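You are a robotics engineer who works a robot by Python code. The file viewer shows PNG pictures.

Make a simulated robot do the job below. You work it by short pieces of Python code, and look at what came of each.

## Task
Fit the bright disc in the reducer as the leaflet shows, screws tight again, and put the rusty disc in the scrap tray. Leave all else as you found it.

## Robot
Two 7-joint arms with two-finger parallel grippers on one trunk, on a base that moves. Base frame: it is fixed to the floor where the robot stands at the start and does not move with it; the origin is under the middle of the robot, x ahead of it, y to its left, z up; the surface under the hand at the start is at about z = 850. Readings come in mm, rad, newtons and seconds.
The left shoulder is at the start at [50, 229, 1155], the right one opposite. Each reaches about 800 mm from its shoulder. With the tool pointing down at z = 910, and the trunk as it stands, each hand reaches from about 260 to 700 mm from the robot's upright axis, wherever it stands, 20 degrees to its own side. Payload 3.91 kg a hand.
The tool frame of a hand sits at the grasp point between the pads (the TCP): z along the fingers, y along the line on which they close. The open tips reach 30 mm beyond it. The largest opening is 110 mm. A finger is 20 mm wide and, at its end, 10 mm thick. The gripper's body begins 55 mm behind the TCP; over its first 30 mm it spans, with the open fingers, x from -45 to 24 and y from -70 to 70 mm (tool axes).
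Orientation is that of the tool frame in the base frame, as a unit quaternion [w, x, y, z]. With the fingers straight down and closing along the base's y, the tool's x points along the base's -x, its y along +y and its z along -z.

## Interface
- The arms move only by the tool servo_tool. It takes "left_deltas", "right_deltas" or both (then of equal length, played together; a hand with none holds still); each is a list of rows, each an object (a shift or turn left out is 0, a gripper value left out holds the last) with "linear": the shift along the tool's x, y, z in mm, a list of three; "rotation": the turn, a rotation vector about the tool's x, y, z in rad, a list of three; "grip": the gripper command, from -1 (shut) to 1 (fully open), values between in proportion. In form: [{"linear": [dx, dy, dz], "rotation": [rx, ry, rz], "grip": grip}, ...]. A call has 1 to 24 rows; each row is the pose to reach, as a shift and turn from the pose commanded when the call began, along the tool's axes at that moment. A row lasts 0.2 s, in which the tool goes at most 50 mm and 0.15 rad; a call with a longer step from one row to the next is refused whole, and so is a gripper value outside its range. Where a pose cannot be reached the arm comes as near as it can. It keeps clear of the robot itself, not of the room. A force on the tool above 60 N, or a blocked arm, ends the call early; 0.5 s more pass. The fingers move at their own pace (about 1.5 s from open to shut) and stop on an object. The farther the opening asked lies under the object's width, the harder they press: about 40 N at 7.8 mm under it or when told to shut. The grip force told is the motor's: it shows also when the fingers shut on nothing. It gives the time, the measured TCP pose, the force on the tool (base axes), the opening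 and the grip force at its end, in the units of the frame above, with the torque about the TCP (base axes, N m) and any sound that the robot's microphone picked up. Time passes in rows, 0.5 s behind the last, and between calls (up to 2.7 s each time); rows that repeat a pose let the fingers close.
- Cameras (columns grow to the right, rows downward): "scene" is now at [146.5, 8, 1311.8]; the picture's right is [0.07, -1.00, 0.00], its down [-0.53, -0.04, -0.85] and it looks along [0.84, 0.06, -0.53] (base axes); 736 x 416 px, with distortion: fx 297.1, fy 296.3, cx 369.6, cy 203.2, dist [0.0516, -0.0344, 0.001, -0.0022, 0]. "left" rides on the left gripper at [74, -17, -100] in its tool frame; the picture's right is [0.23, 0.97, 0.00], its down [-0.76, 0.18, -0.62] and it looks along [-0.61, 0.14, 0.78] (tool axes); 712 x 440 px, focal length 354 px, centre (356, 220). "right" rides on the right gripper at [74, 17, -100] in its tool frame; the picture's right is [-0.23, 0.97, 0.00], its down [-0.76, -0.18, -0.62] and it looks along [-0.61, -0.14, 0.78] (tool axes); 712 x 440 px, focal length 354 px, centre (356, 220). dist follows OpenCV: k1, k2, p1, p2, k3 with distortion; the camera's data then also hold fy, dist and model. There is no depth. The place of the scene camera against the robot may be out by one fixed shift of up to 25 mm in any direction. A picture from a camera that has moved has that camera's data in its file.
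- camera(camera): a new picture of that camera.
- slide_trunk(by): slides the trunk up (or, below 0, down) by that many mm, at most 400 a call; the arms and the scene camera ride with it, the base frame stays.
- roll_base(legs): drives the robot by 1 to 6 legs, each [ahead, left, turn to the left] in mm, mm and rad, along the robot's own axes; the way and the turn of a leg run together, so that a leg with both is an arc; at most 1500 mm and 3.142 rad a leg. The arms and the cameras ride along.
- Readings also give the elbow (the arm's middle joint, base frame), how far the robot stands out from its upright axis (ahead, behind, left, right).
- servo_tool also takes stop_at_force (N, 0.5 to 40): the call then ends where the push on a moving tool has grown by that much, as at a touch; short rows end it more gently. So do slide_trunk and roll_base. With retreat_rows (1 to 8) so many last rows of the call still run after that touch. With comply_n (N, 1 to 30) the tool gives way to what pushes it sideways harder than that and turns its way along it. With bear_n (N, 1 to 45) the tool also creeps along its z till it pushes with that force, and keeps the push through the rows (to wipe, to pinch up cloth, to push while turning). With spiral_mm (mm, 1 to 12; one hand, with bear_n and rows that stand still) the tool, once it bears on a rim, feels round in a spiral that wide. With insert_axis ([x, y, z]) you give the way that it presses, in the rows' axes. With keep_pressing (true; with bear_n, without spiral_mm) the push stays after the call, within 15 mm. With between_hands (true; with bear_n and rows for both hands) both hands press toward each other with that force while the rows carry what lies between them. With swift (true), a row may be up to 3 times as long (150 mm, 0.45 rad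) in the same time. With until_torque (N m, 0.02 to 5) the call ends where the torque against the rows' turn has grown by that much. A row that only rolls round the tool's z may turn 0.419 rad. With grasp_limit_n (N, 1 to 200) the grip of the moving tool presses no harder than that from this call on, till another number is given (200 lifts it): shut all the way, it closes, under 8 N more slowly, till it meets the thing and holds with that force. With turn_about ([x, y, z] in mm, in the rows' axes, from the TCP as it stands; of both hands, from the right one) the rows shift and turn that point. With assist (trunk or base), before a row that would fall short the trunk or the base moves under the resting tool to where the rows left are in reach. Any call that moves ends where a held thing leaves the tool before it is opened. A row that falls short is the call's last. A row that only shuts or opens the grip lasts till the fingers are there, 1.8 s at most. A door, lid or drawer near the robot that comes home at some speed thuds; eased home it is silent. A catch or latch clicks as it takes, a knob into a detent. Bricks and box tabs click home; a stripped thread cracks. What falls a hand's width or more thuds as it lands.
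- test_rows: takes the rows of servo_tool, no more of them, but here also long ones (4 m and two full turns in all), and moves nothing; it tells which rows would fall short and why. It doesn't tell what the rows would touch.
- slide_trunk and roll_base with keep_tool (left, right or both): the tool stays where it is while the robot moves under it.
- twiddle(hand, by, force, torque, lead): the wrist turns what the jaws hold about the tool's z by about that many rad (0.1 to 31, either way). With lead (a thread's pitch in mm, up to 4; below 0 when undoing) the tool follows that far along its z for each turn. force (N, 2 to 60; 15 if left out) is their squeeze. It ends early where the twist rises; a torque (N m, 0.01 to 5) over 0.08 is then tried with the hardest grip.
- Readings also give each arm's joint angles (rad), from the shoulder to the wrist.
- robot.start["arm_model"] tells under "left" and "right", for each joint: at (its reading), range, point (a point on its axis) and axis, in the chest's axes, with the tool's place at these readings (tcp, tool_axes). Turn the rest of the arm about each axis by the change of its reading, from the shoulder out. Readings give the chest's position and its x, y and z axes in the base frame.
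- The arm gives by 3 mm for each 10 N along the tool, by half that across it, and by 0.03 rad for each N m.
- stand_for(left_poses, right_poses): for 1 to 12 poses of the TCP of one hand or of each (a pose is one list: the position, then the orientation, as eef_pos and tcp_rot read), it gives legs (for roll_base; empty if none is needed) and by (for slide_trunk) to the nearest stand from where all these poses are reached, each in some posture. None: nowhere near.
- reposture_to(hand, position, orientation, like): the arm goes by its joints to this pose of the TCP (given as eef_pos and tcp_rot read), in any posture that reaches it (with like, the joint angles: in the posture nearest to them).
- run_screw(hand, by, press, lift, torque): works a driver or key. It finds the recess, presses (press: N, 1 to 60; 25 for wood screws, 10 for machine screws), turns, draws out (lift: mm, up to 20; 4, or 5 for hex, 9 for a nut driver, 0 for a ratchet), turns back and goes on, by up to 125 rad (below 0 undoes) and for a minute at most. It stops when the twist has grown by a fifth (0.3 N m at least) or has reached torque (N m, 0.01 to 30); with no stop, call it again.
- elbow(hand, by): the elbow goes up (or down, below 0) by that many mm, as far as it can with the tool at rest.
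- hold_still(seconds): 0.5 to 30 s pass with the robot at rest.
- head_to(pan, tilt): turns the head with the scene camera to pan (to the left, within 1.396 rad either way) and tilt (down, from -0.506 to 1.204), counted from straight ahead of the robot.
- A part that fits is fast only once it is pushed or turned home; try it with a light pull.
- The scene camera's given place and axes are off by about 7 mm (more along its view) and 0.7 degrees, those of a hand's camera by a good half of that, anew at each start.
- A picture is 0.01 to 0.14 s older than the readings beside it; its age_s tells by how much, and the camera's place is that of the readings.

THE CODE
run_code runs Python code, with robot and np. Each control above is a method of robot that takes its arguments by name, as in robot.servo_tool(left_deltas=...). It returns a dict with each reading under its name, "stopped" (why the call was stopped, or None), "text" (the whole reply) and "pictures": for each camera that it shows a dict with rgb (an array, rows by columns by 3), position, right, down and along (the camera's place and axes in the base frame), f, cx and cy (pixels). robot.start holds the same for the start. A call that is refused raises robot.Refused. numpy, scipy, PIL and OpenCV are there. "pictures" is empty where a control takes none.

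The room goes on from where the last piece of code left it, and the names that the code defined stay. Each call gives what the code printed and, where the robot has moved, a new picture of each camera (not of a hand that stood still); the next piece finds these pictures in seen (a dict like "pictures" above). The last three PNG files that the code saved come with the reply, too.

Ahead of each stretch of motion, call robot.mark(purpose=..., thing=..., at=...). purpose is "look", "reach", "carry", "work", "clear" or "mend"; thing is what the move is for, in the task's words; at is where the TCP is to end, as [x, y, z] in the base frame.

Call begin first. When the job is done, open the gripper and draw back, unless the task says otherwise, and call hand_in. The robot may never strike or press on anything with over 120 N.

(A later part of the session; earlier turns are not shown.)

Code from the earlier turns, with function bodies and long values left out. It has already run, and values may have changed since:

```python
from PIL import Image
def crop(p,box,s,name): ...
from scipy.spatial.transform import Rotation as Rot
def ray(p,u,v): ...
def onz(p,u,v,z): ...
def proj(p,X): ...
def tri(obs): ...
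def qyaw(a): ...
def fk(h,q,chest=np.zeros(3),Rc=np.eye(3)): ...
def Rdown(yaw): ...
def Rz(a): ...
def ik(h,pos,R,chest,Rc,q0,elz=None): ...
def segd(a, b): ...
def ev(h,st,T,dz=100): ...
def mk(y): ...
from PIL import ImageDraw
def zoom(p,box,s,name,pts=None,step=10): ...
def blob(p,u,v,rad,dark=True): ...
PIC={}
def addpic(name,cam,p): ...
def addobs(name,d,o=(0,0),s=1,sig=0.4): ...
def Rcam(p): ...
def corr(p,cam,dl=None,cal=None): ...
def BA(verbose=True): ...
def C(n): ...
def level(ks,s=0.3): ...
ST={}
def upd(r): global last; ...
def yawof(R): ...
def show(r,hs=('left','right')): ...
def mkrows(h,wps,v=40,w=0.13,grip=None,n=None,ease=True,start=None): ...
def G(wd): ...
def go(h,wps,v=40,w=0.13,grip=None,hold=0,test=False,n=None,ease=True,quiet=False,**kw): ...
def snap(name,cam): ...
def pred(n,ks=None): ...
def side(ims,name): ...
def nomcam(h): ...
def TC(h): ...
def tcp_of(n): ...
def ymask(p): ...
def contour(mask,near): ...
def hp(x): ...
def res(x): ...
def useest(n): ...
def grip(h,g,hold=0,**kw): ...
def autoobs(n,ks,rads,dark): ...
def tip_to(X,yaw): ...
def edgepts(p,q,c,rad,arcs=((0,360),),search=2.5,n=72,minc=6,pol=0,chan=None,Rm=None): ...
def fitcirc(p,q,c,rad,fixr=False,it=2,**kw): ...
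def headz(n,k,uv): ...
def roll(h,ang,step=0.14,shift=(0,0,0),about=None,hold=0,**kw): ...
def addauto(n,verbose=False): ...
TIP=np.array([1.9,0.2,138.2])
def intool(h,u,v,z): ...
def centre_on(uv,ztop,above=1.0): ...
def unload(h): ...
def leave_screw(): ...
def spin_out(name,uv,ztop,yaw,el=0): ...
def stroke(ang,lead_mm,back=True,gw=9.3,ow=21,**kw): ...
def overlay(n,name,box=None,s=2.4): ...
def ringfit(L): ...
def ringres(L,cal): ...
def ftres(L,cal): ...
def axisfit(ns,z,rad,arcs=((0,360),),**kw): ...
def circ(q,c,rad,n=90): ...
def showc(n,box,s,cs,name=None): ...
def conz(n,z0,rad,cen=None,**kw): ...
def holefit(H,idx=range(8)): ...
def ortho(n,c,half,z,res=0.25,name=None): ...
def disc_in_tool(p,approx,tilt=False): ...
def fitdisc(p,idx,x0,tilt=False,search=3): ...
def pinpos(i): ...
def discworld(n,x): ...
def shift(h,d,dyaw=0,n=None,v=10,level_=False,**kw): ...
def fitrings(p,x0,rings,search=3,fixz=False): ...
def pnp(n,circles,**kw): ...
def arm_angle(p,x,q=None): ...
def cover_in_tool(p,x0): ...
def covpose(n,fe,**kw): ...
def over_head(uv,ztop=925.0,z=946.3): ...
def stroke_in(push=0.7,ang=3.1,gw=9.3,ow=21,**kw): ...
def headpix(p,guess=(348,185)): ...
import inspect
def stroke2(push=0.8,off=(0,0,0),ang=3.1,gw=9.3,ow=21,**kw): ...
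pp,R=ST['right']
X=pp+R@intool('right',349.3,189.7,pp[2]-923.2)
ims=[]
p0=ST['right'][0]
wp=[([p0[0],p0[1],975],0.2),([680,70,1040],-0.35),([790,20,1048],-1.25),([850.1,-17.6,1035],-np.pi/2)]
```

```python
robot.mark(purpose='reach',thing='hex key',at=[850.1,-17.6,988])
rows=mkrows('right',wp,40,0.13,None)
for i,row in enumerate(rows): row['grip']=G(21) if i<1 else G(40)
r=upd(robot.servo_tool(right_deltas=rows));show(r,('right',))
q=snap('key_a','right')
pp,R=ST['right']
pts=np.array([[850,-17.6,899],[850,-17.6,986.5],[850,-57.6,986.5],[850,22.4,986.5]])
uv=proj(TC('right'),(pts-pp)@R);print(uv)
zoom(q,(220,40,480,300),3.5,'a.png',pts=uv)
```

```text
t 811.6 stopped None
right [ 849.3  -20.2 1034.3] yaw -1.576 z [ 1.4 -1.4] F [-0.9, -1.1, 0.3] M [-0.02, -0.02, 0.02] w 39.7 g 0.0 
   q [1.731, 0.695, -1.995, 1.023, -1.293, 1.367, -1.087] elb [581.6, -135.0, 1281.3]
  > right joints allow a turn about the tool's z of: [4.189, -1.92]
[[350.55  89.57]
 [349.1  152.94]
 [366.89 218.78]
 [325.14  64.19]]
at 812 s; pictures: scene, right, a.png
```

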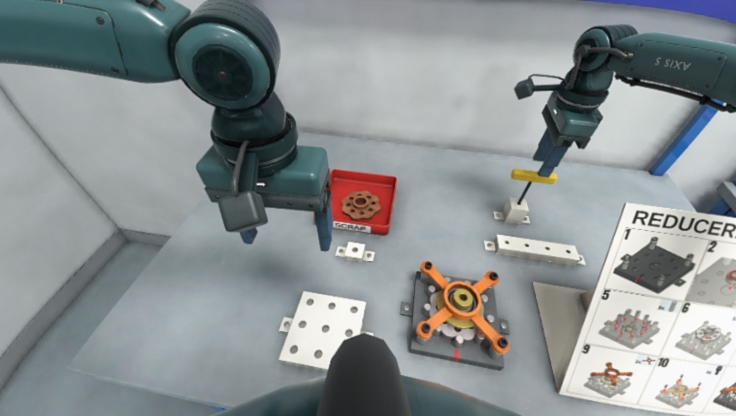

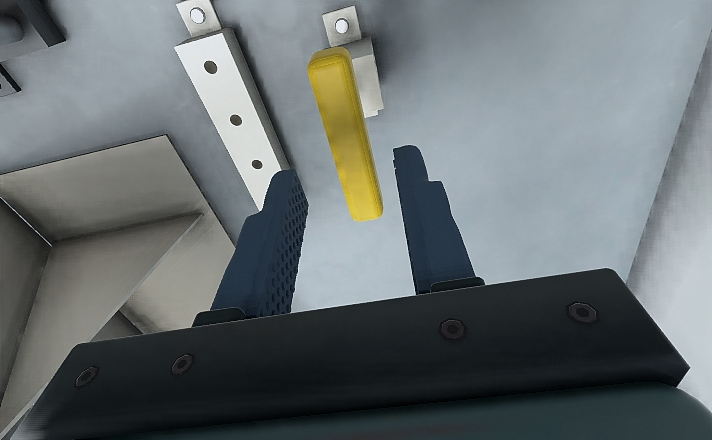

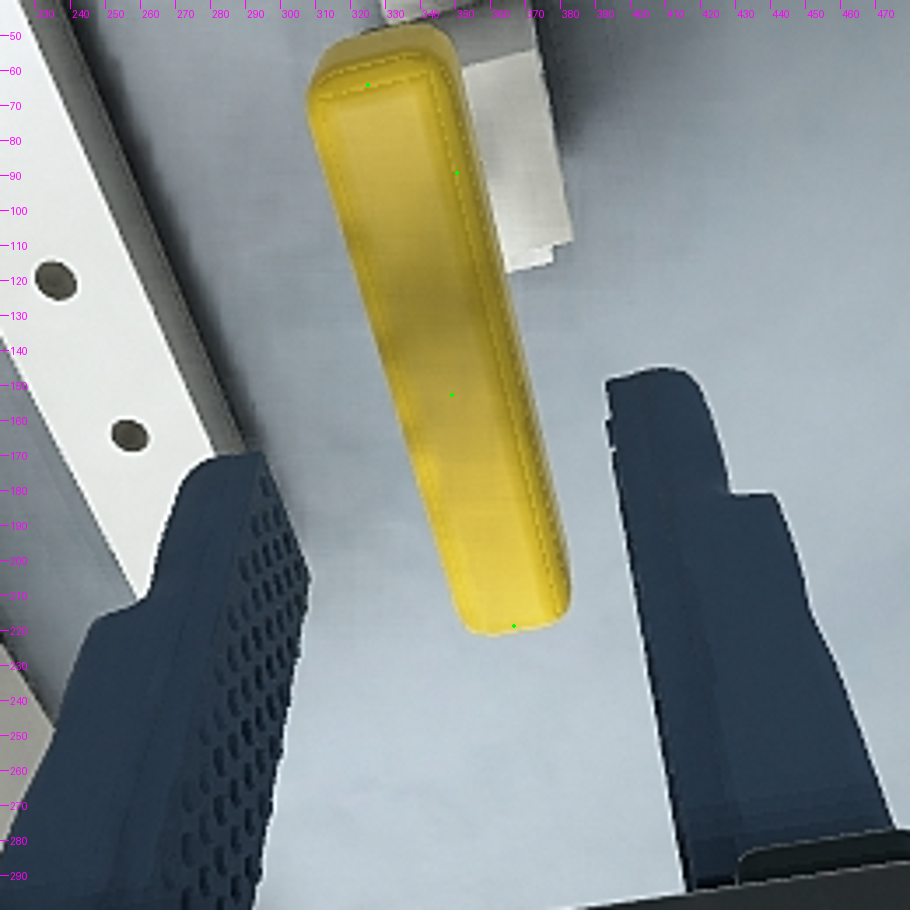

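```python
pp,R=ST['right']
for uv,z in [((325,65),986.5),((323,58),984.5),((322,48.5),971),((367.5,220.5),985.5),((333,152),985),((372,148),972)]:
    print(uv,pp+R@intool('right',*uv,pp[2]-z))
im=[]
for k in ['R4','R5','R6','R7']:
    print(k,PIC[k][1].get('tcp',[None])[0])
```

```text
(325, 65) [849.85  22.11 986.44]
(323, 58) [849.54  24.33 984.44]
(322, 48.5) [848.34  25.04 970.93]
(367.5, 220.5) [849.95 -59.57 985.56]
(333, 152) [842.58 -16.19 984.98]
(372, 148) [859.94 -24.93 972.02]
R4 [ 849.8  -17.7 1065.8]
R5 [850.2 -18.3 988.3]
R6 [ 632.9  177.6 1073.4]
R7 [ 632.4  175.9 1060.9]
at 812 s; pictures: none, as the robot has not moved
```

```python
r=go('right',[([850.2,-17.2,988.2],-np.pi/2)],v=20,grip=G(30))
r=grip('right',-1,grasp_limit_n=200)
if 13<r['right_width']<20:
    robot.mark(purpose='carry',thing='hex key',at=[632,176,1075])
    pp,R=ST['right']
    r=go('right',[(pp+[0,0,62],R)],v=22)
    q=snap('key_b','right');zoom(q,(290,30,420,160),6,'a.png')
```

```text
t 812.7 stopped None
right [850.1 -15.6 987.9] yaw -1.576 z [ 1.4 -1.4] F [0.1, -0.4, 0.3] M [-0.01, 0.0, -0.02] w 29.8 g 0.1 
   q [1.639, 0.668, -1.993, 0.988, -1.309, 1.286, -1.091] elb [580.8, -128.9, 1257.5]
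  > right joints allow a turn about the tool's z of: [4.189, -1.92]
t 813.5 stopped None
right [849.  -16.  987.8] yaw -1.572 z [-1.4  1.4] F [0.0, 0.6, 0.2] M [0.03, 0.0, 0.01] w 17.1 g 40.1 
   q [1.639, 0.668, -1.993, 0.986, -1.309, 1.286, -1.098] elb [584.0, -131.6, 1258.6]
  > right joints allow a turn about the tool's z of: [4.189, -1.92]
t 814.8 stopped None
right [ 850.1  -16.9 1049.9] yaw -1.572 z [-1.4  1.4] F [0.9, -0.8, -0.4] M [-0.04, 0.01, 0.01] w 17.1 g 39.9 
   q [1.772, 0.686, -2.016, 1.028, -1.269, 1.386, -1.087] elb [577.9, -138.7, 1289.8]
  > right joints allow a turn about the tool's z of: [4.189, -1.92]
at 815 s; pictures: scene, right, a.png
```

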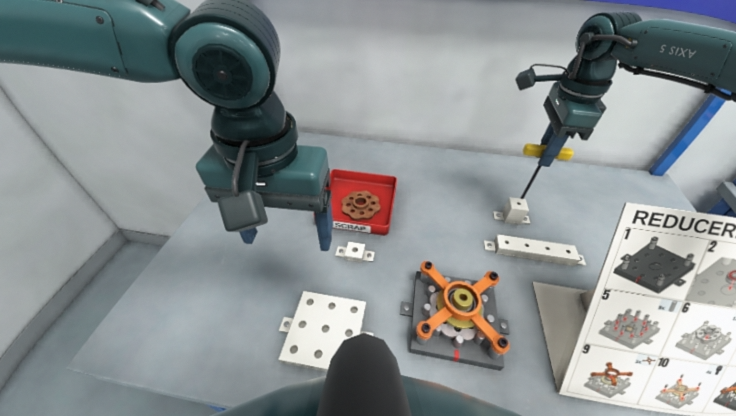

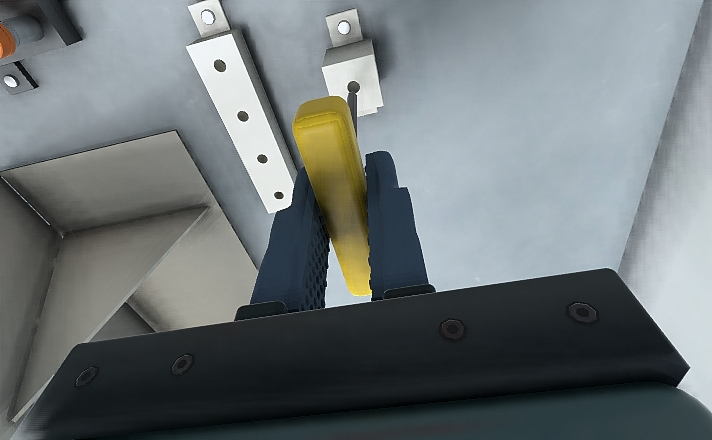

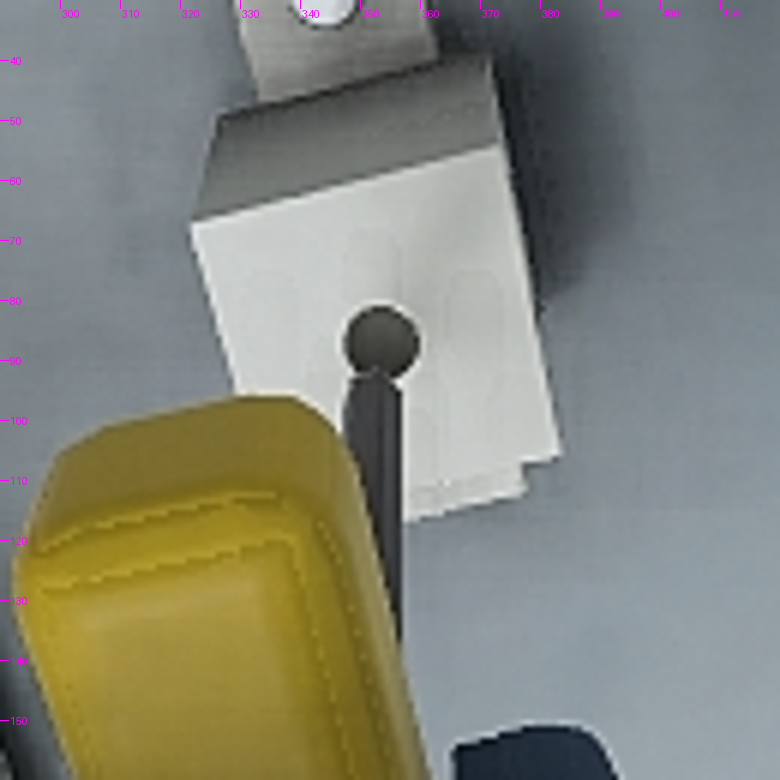

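```python
box=(330,70,375,115)
ims=[zoom(PIC[k][1],box,10,None,step=5) for k in ['R6','key_b']]
uv=proj(TC('right'),TIP[None]);print(uv,TIP)
ims.append(zoom(PIC['key_b'][1],box,10,None,pts=uv,step=5))
side(ims,'a.png')
```

```text
[[350.46  89.54]] [  1.9   0.2 138.2]
at 815 s; pictures: a.png
```

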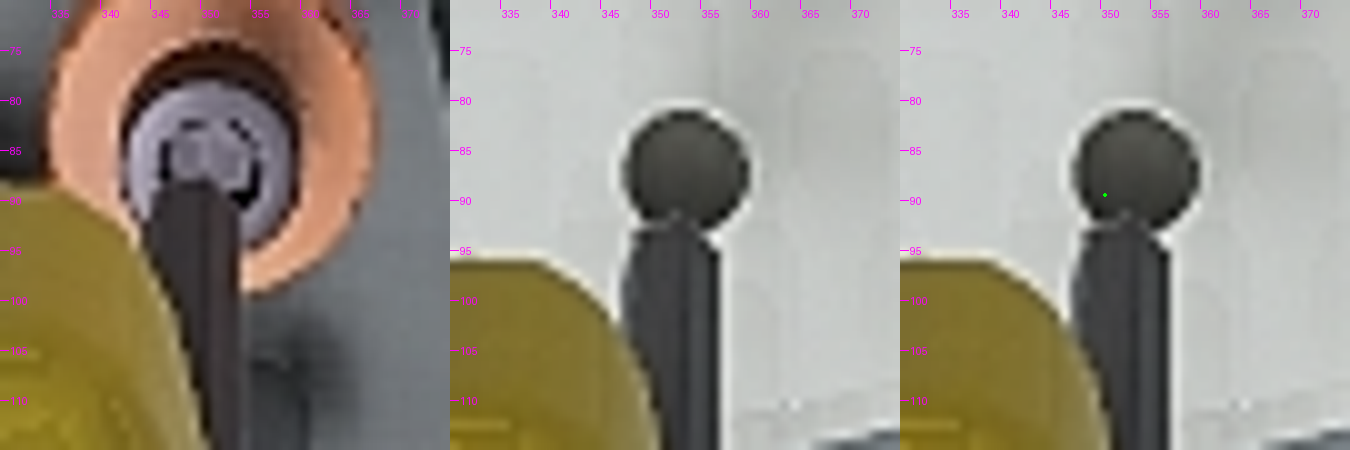

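```python
ks=[k for k in PIC if k.startswith('R') and 'tcp' in PIC[k][1] and 1030<PIC[k][1]['tcp'][0][2]<1090 and int(k[1:])<30]
ims=[]
for k in ks:
    t=PIC[k][1]['tcp'];print(k,t[0],round(yawof(t[1]),2))
    im=zoom(PIC[k][1],(335,75,365,105),8,None,step=5);ImageDraw.Draw(im).text((180,220),k,fill=(0,255,0));ims.append(im)
side(ims[:6],'a.png')
if len(ims)>6: side(ims[6:12],'b.png')
if len(ims)>12: side(ims[12:18],'c.png')
```

```text
R4 [ 849.8  -17.7 1065.8] -1.57
R6 [ 632.9  177.6 1073.4] -1.57
R7 [ 632.4  175.9 1060.9] 0.36
R8 [ 631.2  174.7 1061.3] 0.72
R9 [ 523.3  174.9 1059.2] -1.57
R10 [ 520.6  176.7 1052.9] -1.84
R11 [ 520.3  172.5 1050.7] -1.83
R12 [ 523.5  174.2 1050.8] 0.85
R13 [ 522.9   61.  1056.4] -1.57
R14 [ 522.8   59.2 1055.7] -1.57
R15 [ 526.4   61.1 1051. ] -0.16
R16 [ 524.    63.1 1051.4] 0.83
R17 [ 634.    63.3 1055.7] -2.0
R18 [ 849.7  -18.9 1039.5] -1.57
at 815 s; pictures: a.png, b.png, c.png
```

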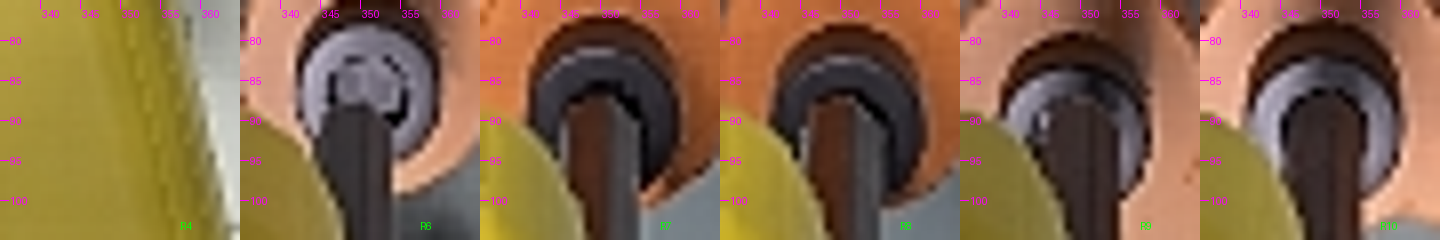

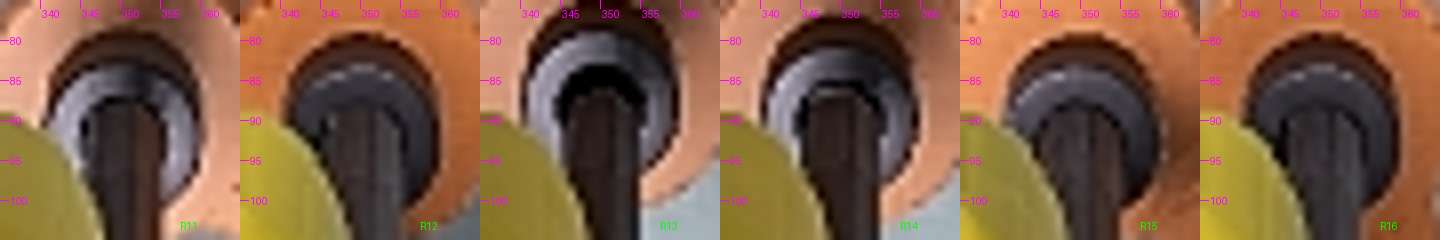

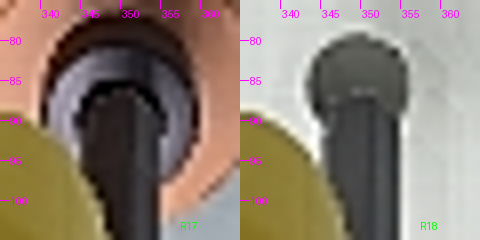

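```python
TIP_old=TIP.copy()
TIP=np.array(intool('right',352.4,94.5,138.0));print(TIP)
pp,R=ST['right']
wp=[tip_to([845,-12,945],-1.5),tip_to([740,90,965],-0.6),tip_to([645,168,945],0.1),tip_to([632.6,175.8,930],0.2)]
t=go('right',wp,v=42,w=0.14,test=True)
```

```text
[ -1.52   0.73 138.  ]
15 every row is in reach
at 815 s; pictures: scene
```

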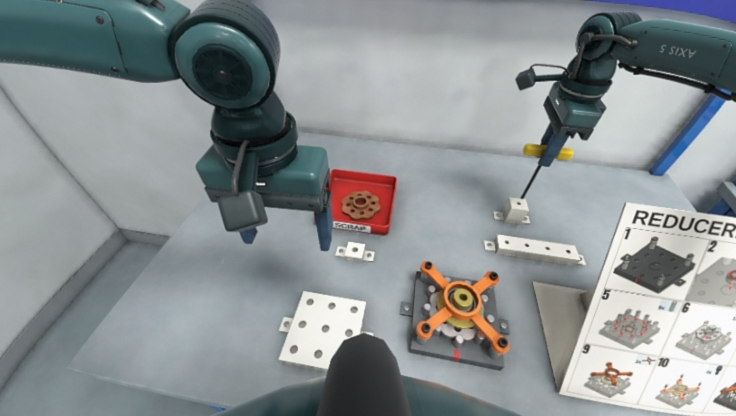

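```python
robot.mark(purpose='carry',thing='hex key to back-left screw',at=wp[-1][0].tolist())
r=go('right',wp,v=42,w=0.14)
q=snap('k1','right');pp,R=ST['right']
uv=proj(TC('right'),np.array([TIP,R.T@(np.array([*(pp+R@TIP)[:2],918.3])-pp)]));print(uv,pp+R@TIP)
zoom(q,(325,65,380,120),14,'a.png',pts=uv,step=5)
```

```text
t 818.2 stopped None
right [ 631.4  175.6 1067.6] yaw 0.198 z [ 4.2 -1.6] F [-0.3, 0.8, -1.7] M [-0.02, -0.04, 0.02] w 17.1 g 40.0 
   q [1.862, 0.609, -1.887, 1.932, -1.4, 1.354, -1.868] elb [581.7, -113.0, 1317.0]
  > right joints allow a turn about the tool's z of: [5.061, -1.047]
[[352.4   94.5 ]
 [352.51  88.81]] [633.32 176.4  929.61]
at 818 s; pictures: scene, right, a.png
```

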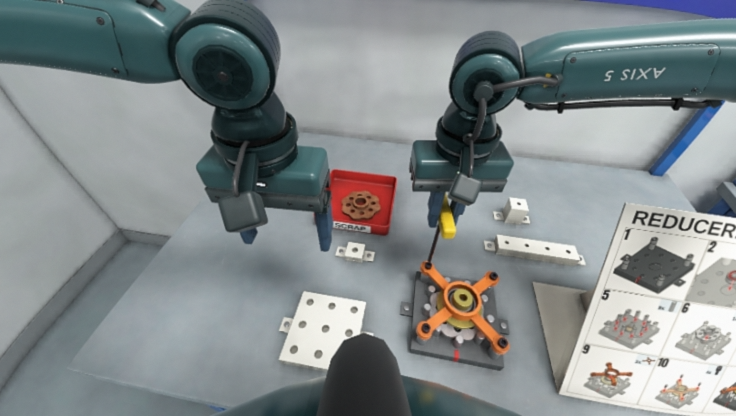

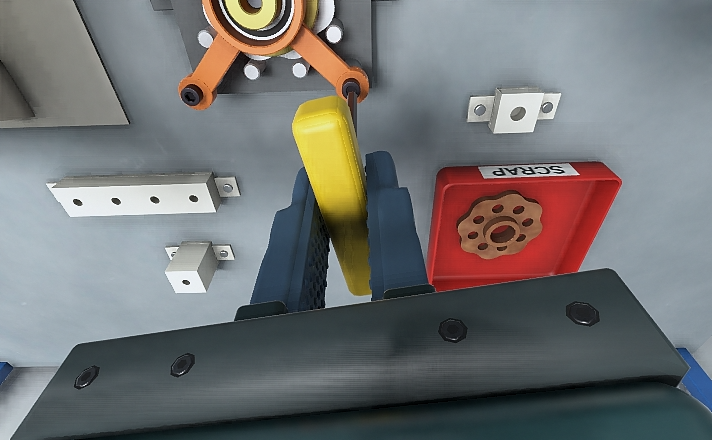

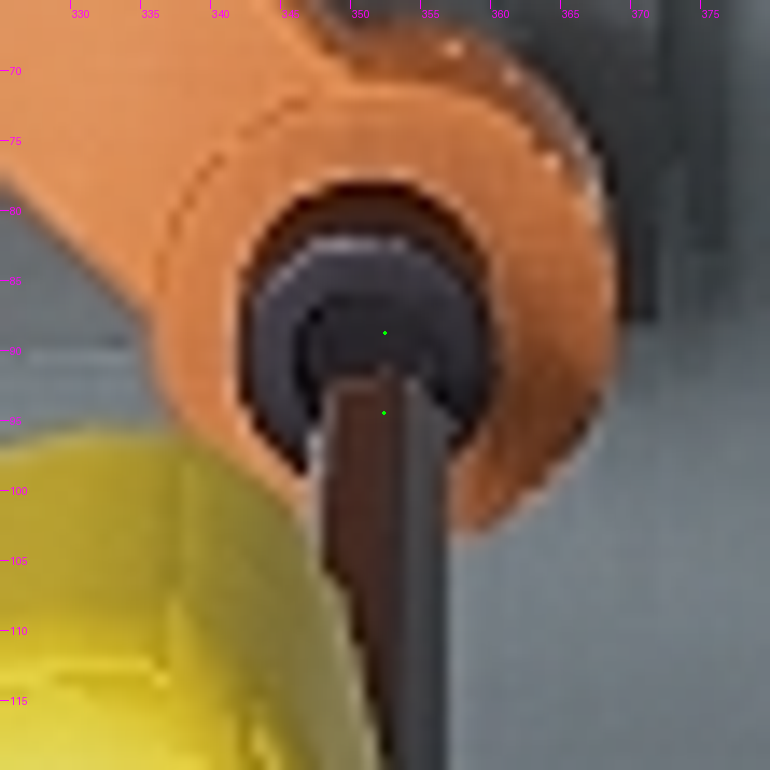

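```python
robot.mark(purpose='work',thing='back-left cover screw',at=[632.5,175,1051])
r=centre_on((351.1,90.7),918.5)
q=snap('k2','right');pp,R=ST['right']
uv=proj(TC('right'),np.array([TIP,R.T@(np.array([*(pp+R@TIP)[:2],918.5])-pp)]));print(uv,pp+R@TIP)
zoom(q,(325,65,380,120),14,'a.png',pts=uv,step=5)
```

```text
head at [634.53 175.38 918.51] tip at [633.32 176.4  929.61]
t 819.1 stopped None
right [ 632.8  173.8 1058.4] yaw 0.194 z [-5.8 -2.6] F [-0.4, -0.2, 0.7] M [0.02, 0.0, 0.02] w 17.1 g 39.7 
   q [1.841, 0.609, -1.895, 1.923, -1.412, 1.342, -1.874] elb [584.0, -115.1, 1313.0]
  > right joints allow a turn about the tool's z of: [5.061, -1.047]
[[352.4   94.5 ]
 [352.42  93.55]] [633.35 174.45 920.39]
at 819 s; pictures: scene, right, a.png
```

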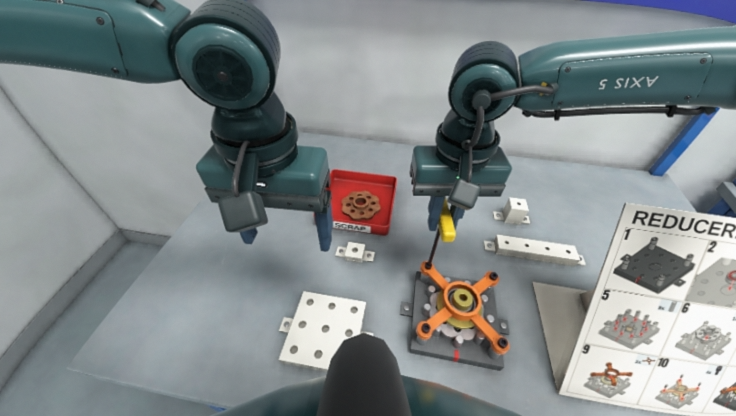

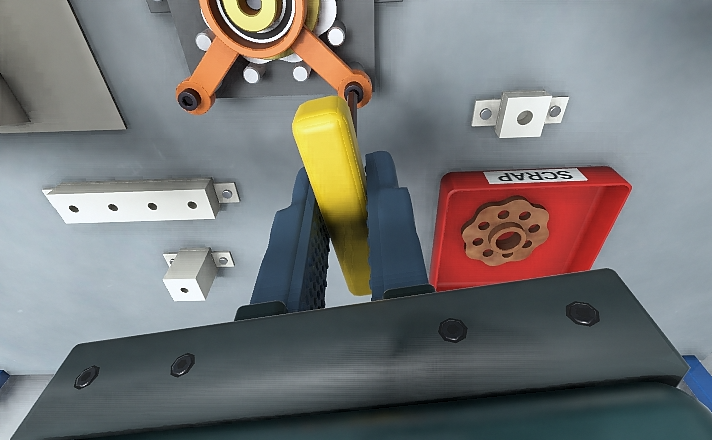

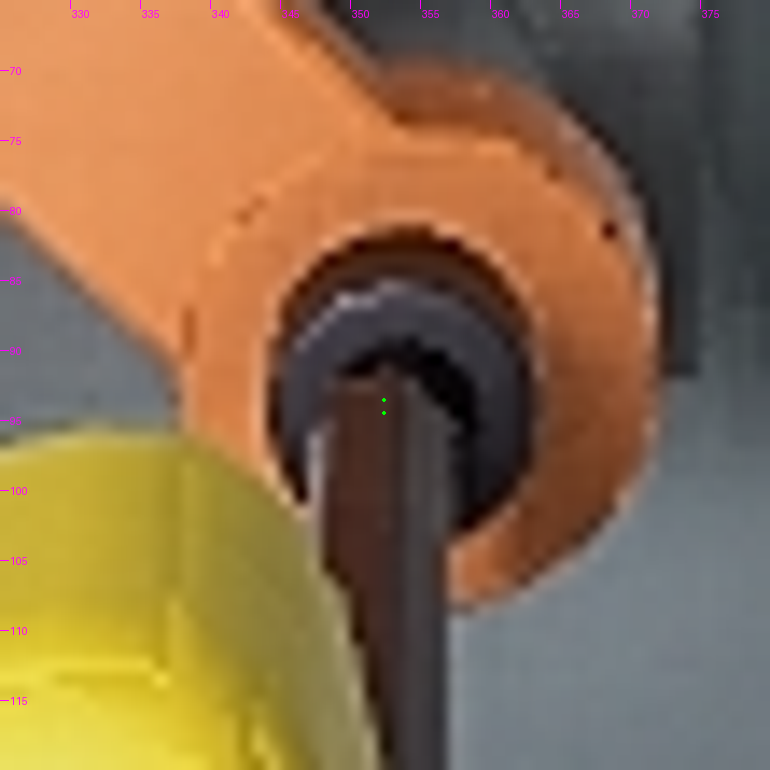

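```python
def resid(uv,ztop):
    p,R=ST['right'];X=p+R@intool('right',*uv,p[2]-ztop);T=p+R@TIP
    return np.array([X[0]-T[0],X[1]-T[1],0.0])
d=resid((353.4,94.2),918.5);print(d)
r=roll('right',1.4,step=0.06,shift=d,about=TIP,bear_n=8,until_torque=0.15)
print(r['text'].split('right_elbow')[1][:700])
q=snap('k3','right');zoom(q,(325,65,380,120),14,'a.png',step=5)
```

```text
[0.46 0.64 0.  ]
t 822.7 stopped stopped in row 14 (right hand): the torque grew by the amount asked; the commanded pose is now the measured one
right [ 632.8  175.9 1050.3] yaw -0.578 z [0. 0.] F [0.1, -0.6, 0.0] M [0.02, -0.05, 0.02] w 17.1 g 40.4 
   q [1.836, 0.6, -1.913, 1.923, -1.426, 1.321, -1.094] elb [583.9, -114.0, 1312.8]
  > right joints allow a turn about the tool's z of: [4.363, -1.92]
  > stopped in row 14 (right hand): the torque grew by the amount asked; the commanded pose is now the measured one
: [583.9, -114.0, 1312.8]
right joints allow a turn about the tool's z of: [4.363, -1.92]
trunk travel left (down, up): [-469.0, 34.0]
robot x, y, heading: [204.5, 207.7, 0.203]
stands out: [471.0, 295.0, 447.0, 455.0]
chest position: [203.0, 206.5, 1247.6]
chest axes: [[0.9797, 0.2006, 0.0001], [-0.2006, 0.9797, 0.0], [-0.0001, 0.0, 1.0]]
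head pan, tilt: [0.0, 0.799]
stopped in row 14 (right hand): the torque grew by the amount asked; the commanded pose is now the measured one
at 823 s; pictures: scene, right, a.png
```

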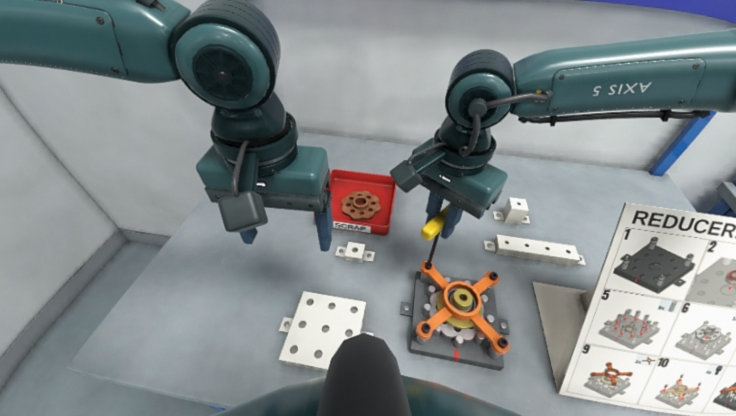

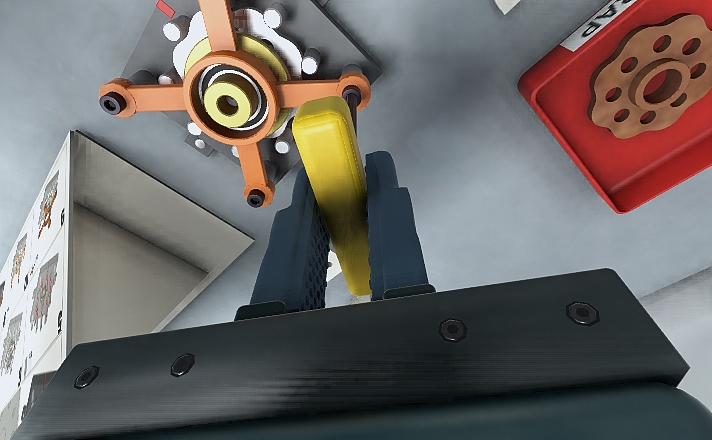

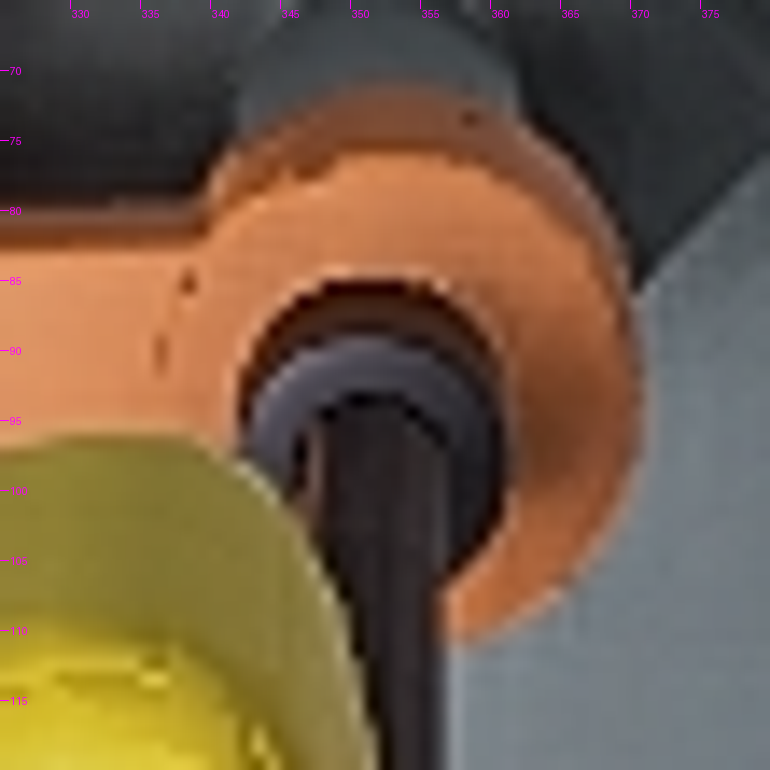

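```python
r=roll('right',0.09,step=0.015,about=TIP,hold=3,bear_n=8,until_torque=0.5)
print(r['text'].split('head pan')[1][:700])
```

```text
t 824.6 stopped None
right [ 632.9  176.4 1051.2] yaw -0.662 z [ 0.6 -4.4] F [0.4, -0.8, 7.6] M [-0.11, 0.09, 0.17] w 17.1 g 40.5 
   q [1.834, 0.595, -1.913, 1.92, -1.426, 1.323, -1.011] elb [582.0, -109.2, 1312.4]
  > right joints allow a turn about the tool's z of: [4.189, -1.92]
, tilt: [0.0, 0.799]
at 825 s; pictures: scene, right
```

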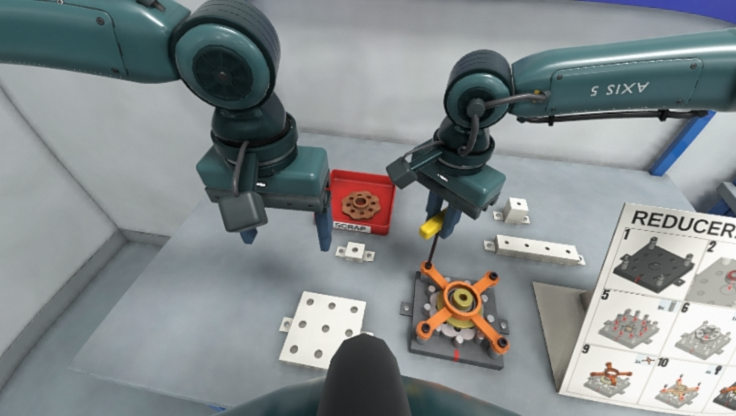

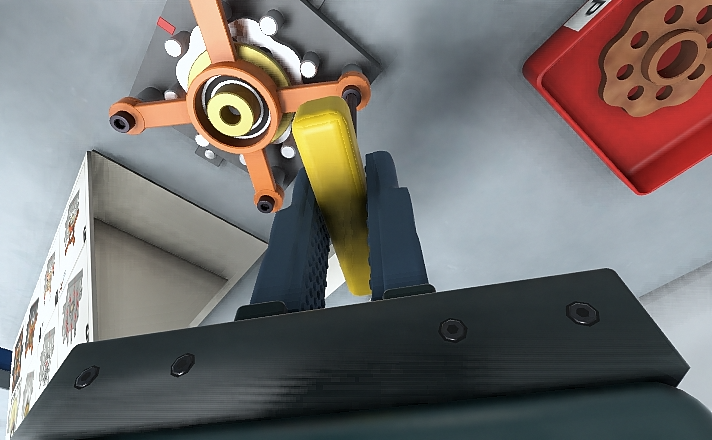

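```python
r=roll('right',0.2,step=0.025,about=TIP,hold=2,bear_n=8,until_torque=0.3)
print(r['text'].split('head pan')[1][:700])
```

```text
t 828.0 stopped None
right [ 633.1  176.5 1051.2] yaw -0.854 z [ 3.6 -1.7] F [0.1, -2.0, 8.7] M [-0.02, -0.02, 0.35] w 17.1 g 40.1 
   q [1.836, 0.597, -1.915, 1.92, -1.426, 1.319, -0.819] elb [582.0, -109.2, 1312.4]
  > right joints allow a turn about the tool's z of: [3.84, -2.094]
, tilt: [0.0, 0.799]
at 828 s; pictures: scene, right
```

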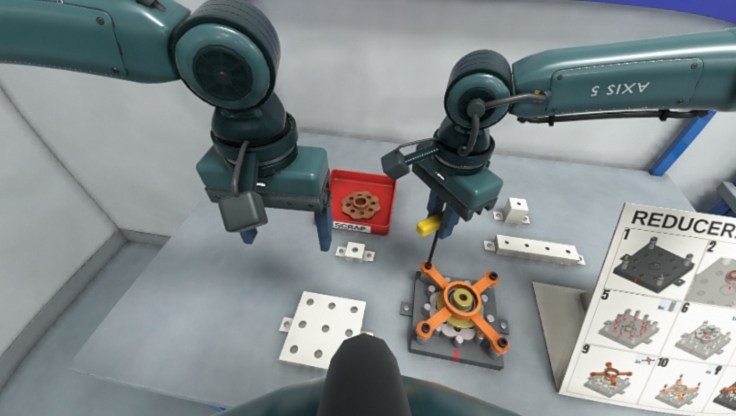

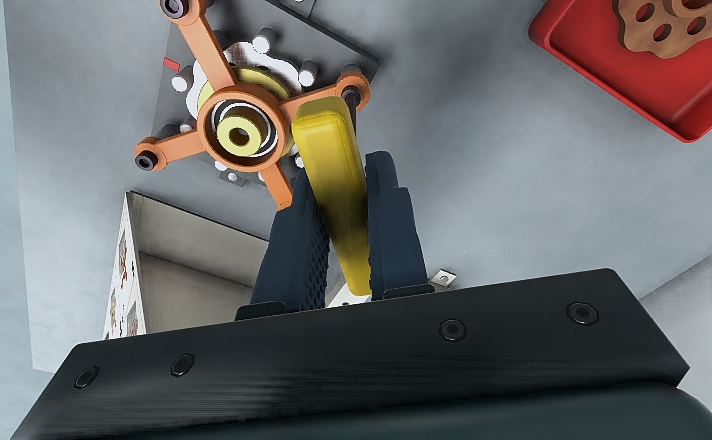

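```python
r=roll('right',0.13,step=0.025,about=TIP,hold=1,bear_n=8,until_torque=0.3)
print(r['text'].split('head pan')[1][:700])
q=snap('k4','right');side([zoom(PIC['k3'][1],(280,60,400,180),5,None),zoom(q,(280,60,400,180),5,None)],'a.png')
```

```text
t 830.4 stopped None
right [ 633.3  176.5 1051.1] yaw -0.978 z [2.7 0.8] F [-1.1, -1.5, 7.9] M [-0.06, -0.05, 0.48] w 17.1 g 39.7 
   q [1.836, 0.597, -1.915, 1.92, -1.426, 1.318, -0.695] elb [582.0, -109.2, 1312.4]
  > right joints allow a turn about the tool's z of: [3.84, -2.269]
, tilt: [0.0, 0.799]
at 830 s; pictures: scene, right, a.png
```

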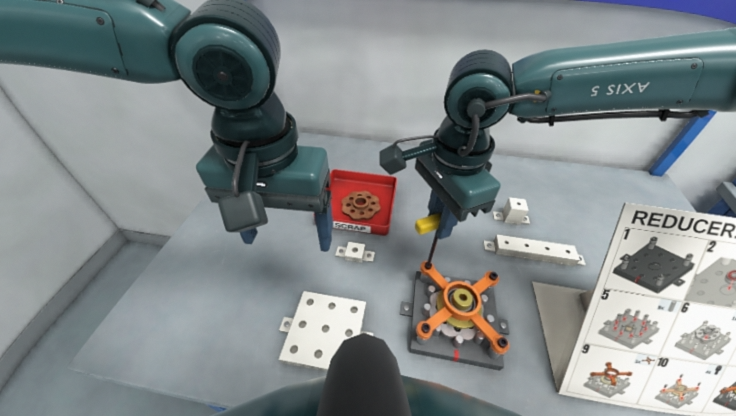

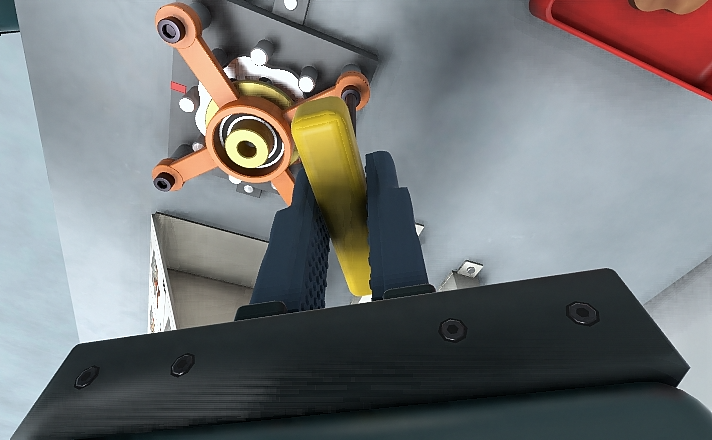

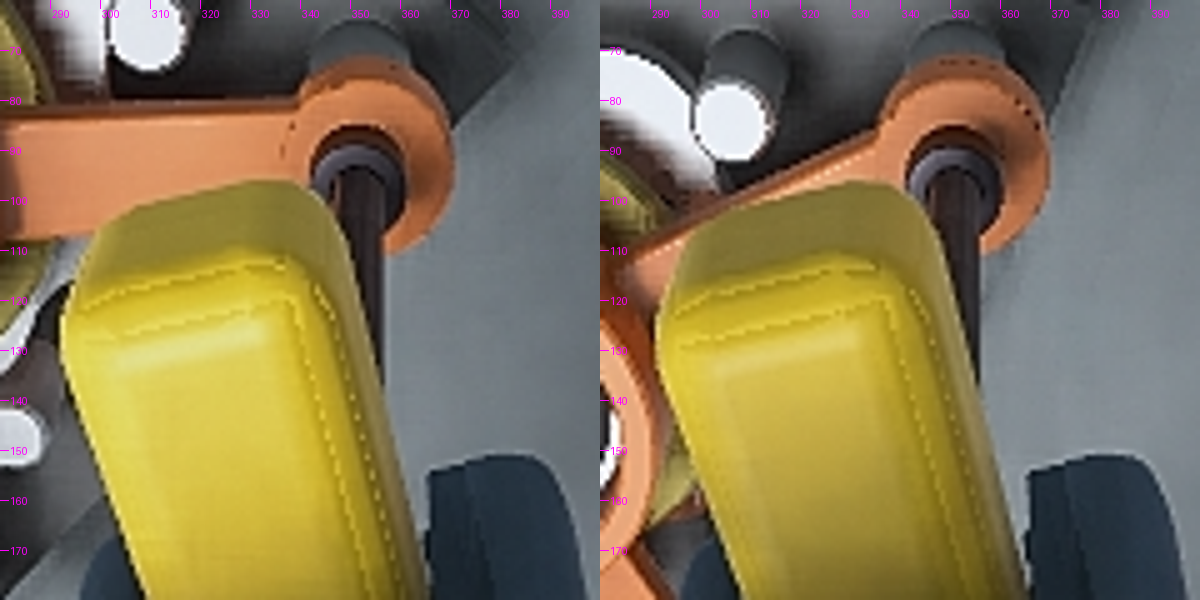

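```python
def to_screw(xy,yaw,mid=950,zt=924.0,name='k',thing=''):
    unload('right');pp,R=ST['right'];T=pp+R@TIP;y0=yawof(R)
    xy=np.array(xy,float)
    a=T[:2]+(xy-T[:2])*0.25;b=T[:2]+(xy-T[:2])*0.8
    up=[(pp+[0,0,3],Rz(0.03)@R),(pp+[0,0,9],Rz(0.03)@R),(pp+[0,0,20],Rz(0.03)@R)]
    rows=[]
    for w_ in up: rows+=mkrows('right',[w_],n=1,ease=False)
    p1,R1=up[-1]
    wp=[tip_to([*a,mid],y0+(yaw-y0)*0.3),tip_to([*b,mid-4],y0+(yaw-y0)*0.85),tip_to([*xy,zt+8],yaw),tip_to([*xy,zt],yaw)]
    r2=mkrows('right',wp,32,0.13,start=(p1,R1))
    for row in r2:
        P=p1+R1@np.array(row['linear']);Rr=R1@Rot.from_rotvec(row['rotation']).as_matrix()
        rows.append({'linear':(R.T@(P-pp)).round(3).tolist(),'rotation':Rot.from_matrix(R.T@Rr).as_rotvec().round(5).tolist()})
    t=robot.test_rows(right_deltas=rows)['text'];print(len(rows),t)
    if 'every row is in reach' not in t:
        ST['right']=(pp+np.array([0,0,0.3*last['right_force'][2]]),R);return None
    robot.mark(purpose='carry',thing=thing,at=wp[-1][0].tolist())
    r=upd(robot.servo_tool(right_deltas=rows));show(r,('right',))
    look(name);return r
def look(name,ztop=918.5):
    q=snap(name,'right');pp,R=ST['right']
    uv=proj(TC('right'),np.array([TIP,R.T@(np.array([*(pp+R@TIP)[:2],ztop])-pp)]));print(uv,pp+R@TIP)
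    zoom(q,(325,65,380,120),14,'a.png',pts=uv,step=5)
pp,R=ST['right'];print('tip now',pp+R@TIP)
r=to_screw((523.3,62.0),-0.4,name='k5',thing='hex key to front-right screw')
```

```text
tip now [635.13 175.76 913.1 ]
10 every row is in reach
t 831.8 stopped stopped in row 5 (right hand): the force on the tool passed its limit at 77 N (the readings are from after the stop); the commanded pose is now the measured one
right [ 628.9  172.7 1061.2] yaw -0.936 z [ 6.3 17. ] F [0.1, -0.6, 1.5] M [0.05, 0.04, 0.01] w 16.8 g 39.9 
   q [1.854, 0.632, -1.894, 1.955, -1.419, 1.33, -0.733] elb [577.3, -120.9, 1314.7]
  > right joints allow a turn about the tool's z of: [4.014, -2.269]
  > stops so far: 1, the hardest at 77 N
  > stopped in row 5 (right hand): the force on the tool passed its limit at 77 N (the readings are from after the stop); the commanded pose is now the measured one
[[352.4   94.5 ]
 [352.35  92.19]] [631.26 174.25 923.22]
at 832 s; hardest force stop 77 N; pictures: scene, right, a.png
```

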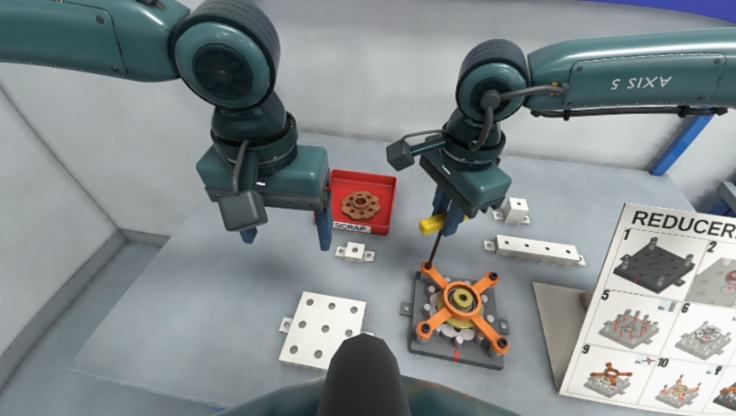

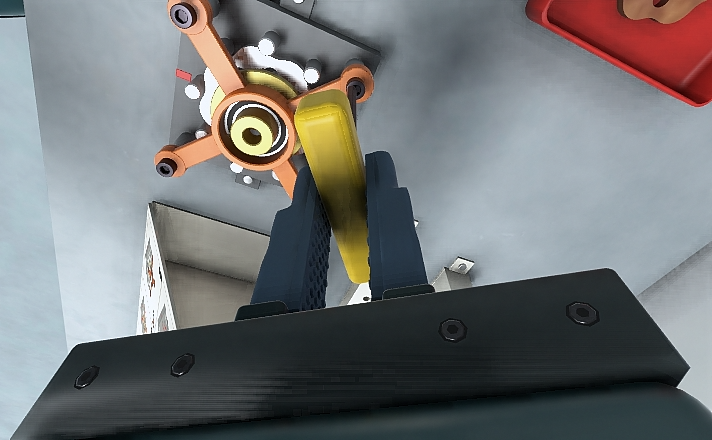

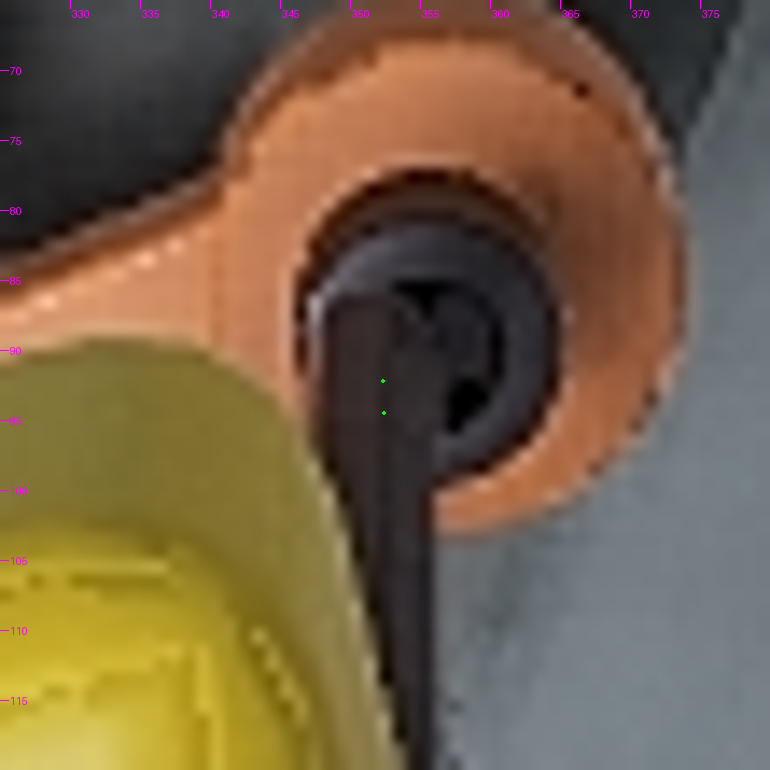

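```python
print(last['text'].split('head pan')[1])
a=PIC['k4'][1];b=PIC['k5'][1]
side([zoom(PIC['k1'][1],(280,70,400,190),6,None),zoom(b,(280,70,400,190),6,None)],'a.png')
side([zoom(PIC['k1'][1],(310,230,400,320),7,None),zoom(b,(310,230,400,320),7,None)],'b.png')
s=robot.camera(camera='scene')['pictures']['scene'];zoom(s,(380,170,540,380),5,'c.png',step=20)
```

```text
, tilt: [0.0, 0.799]
stops so far: 1, the hardest at 77 N
stopped in row 5 (right hand): the force on the tool passed its limit at 77 N (the readings are from after the stop); the commanded pose is now the measured one
at 832 s; pictures: a.png, b.png, c.png
```

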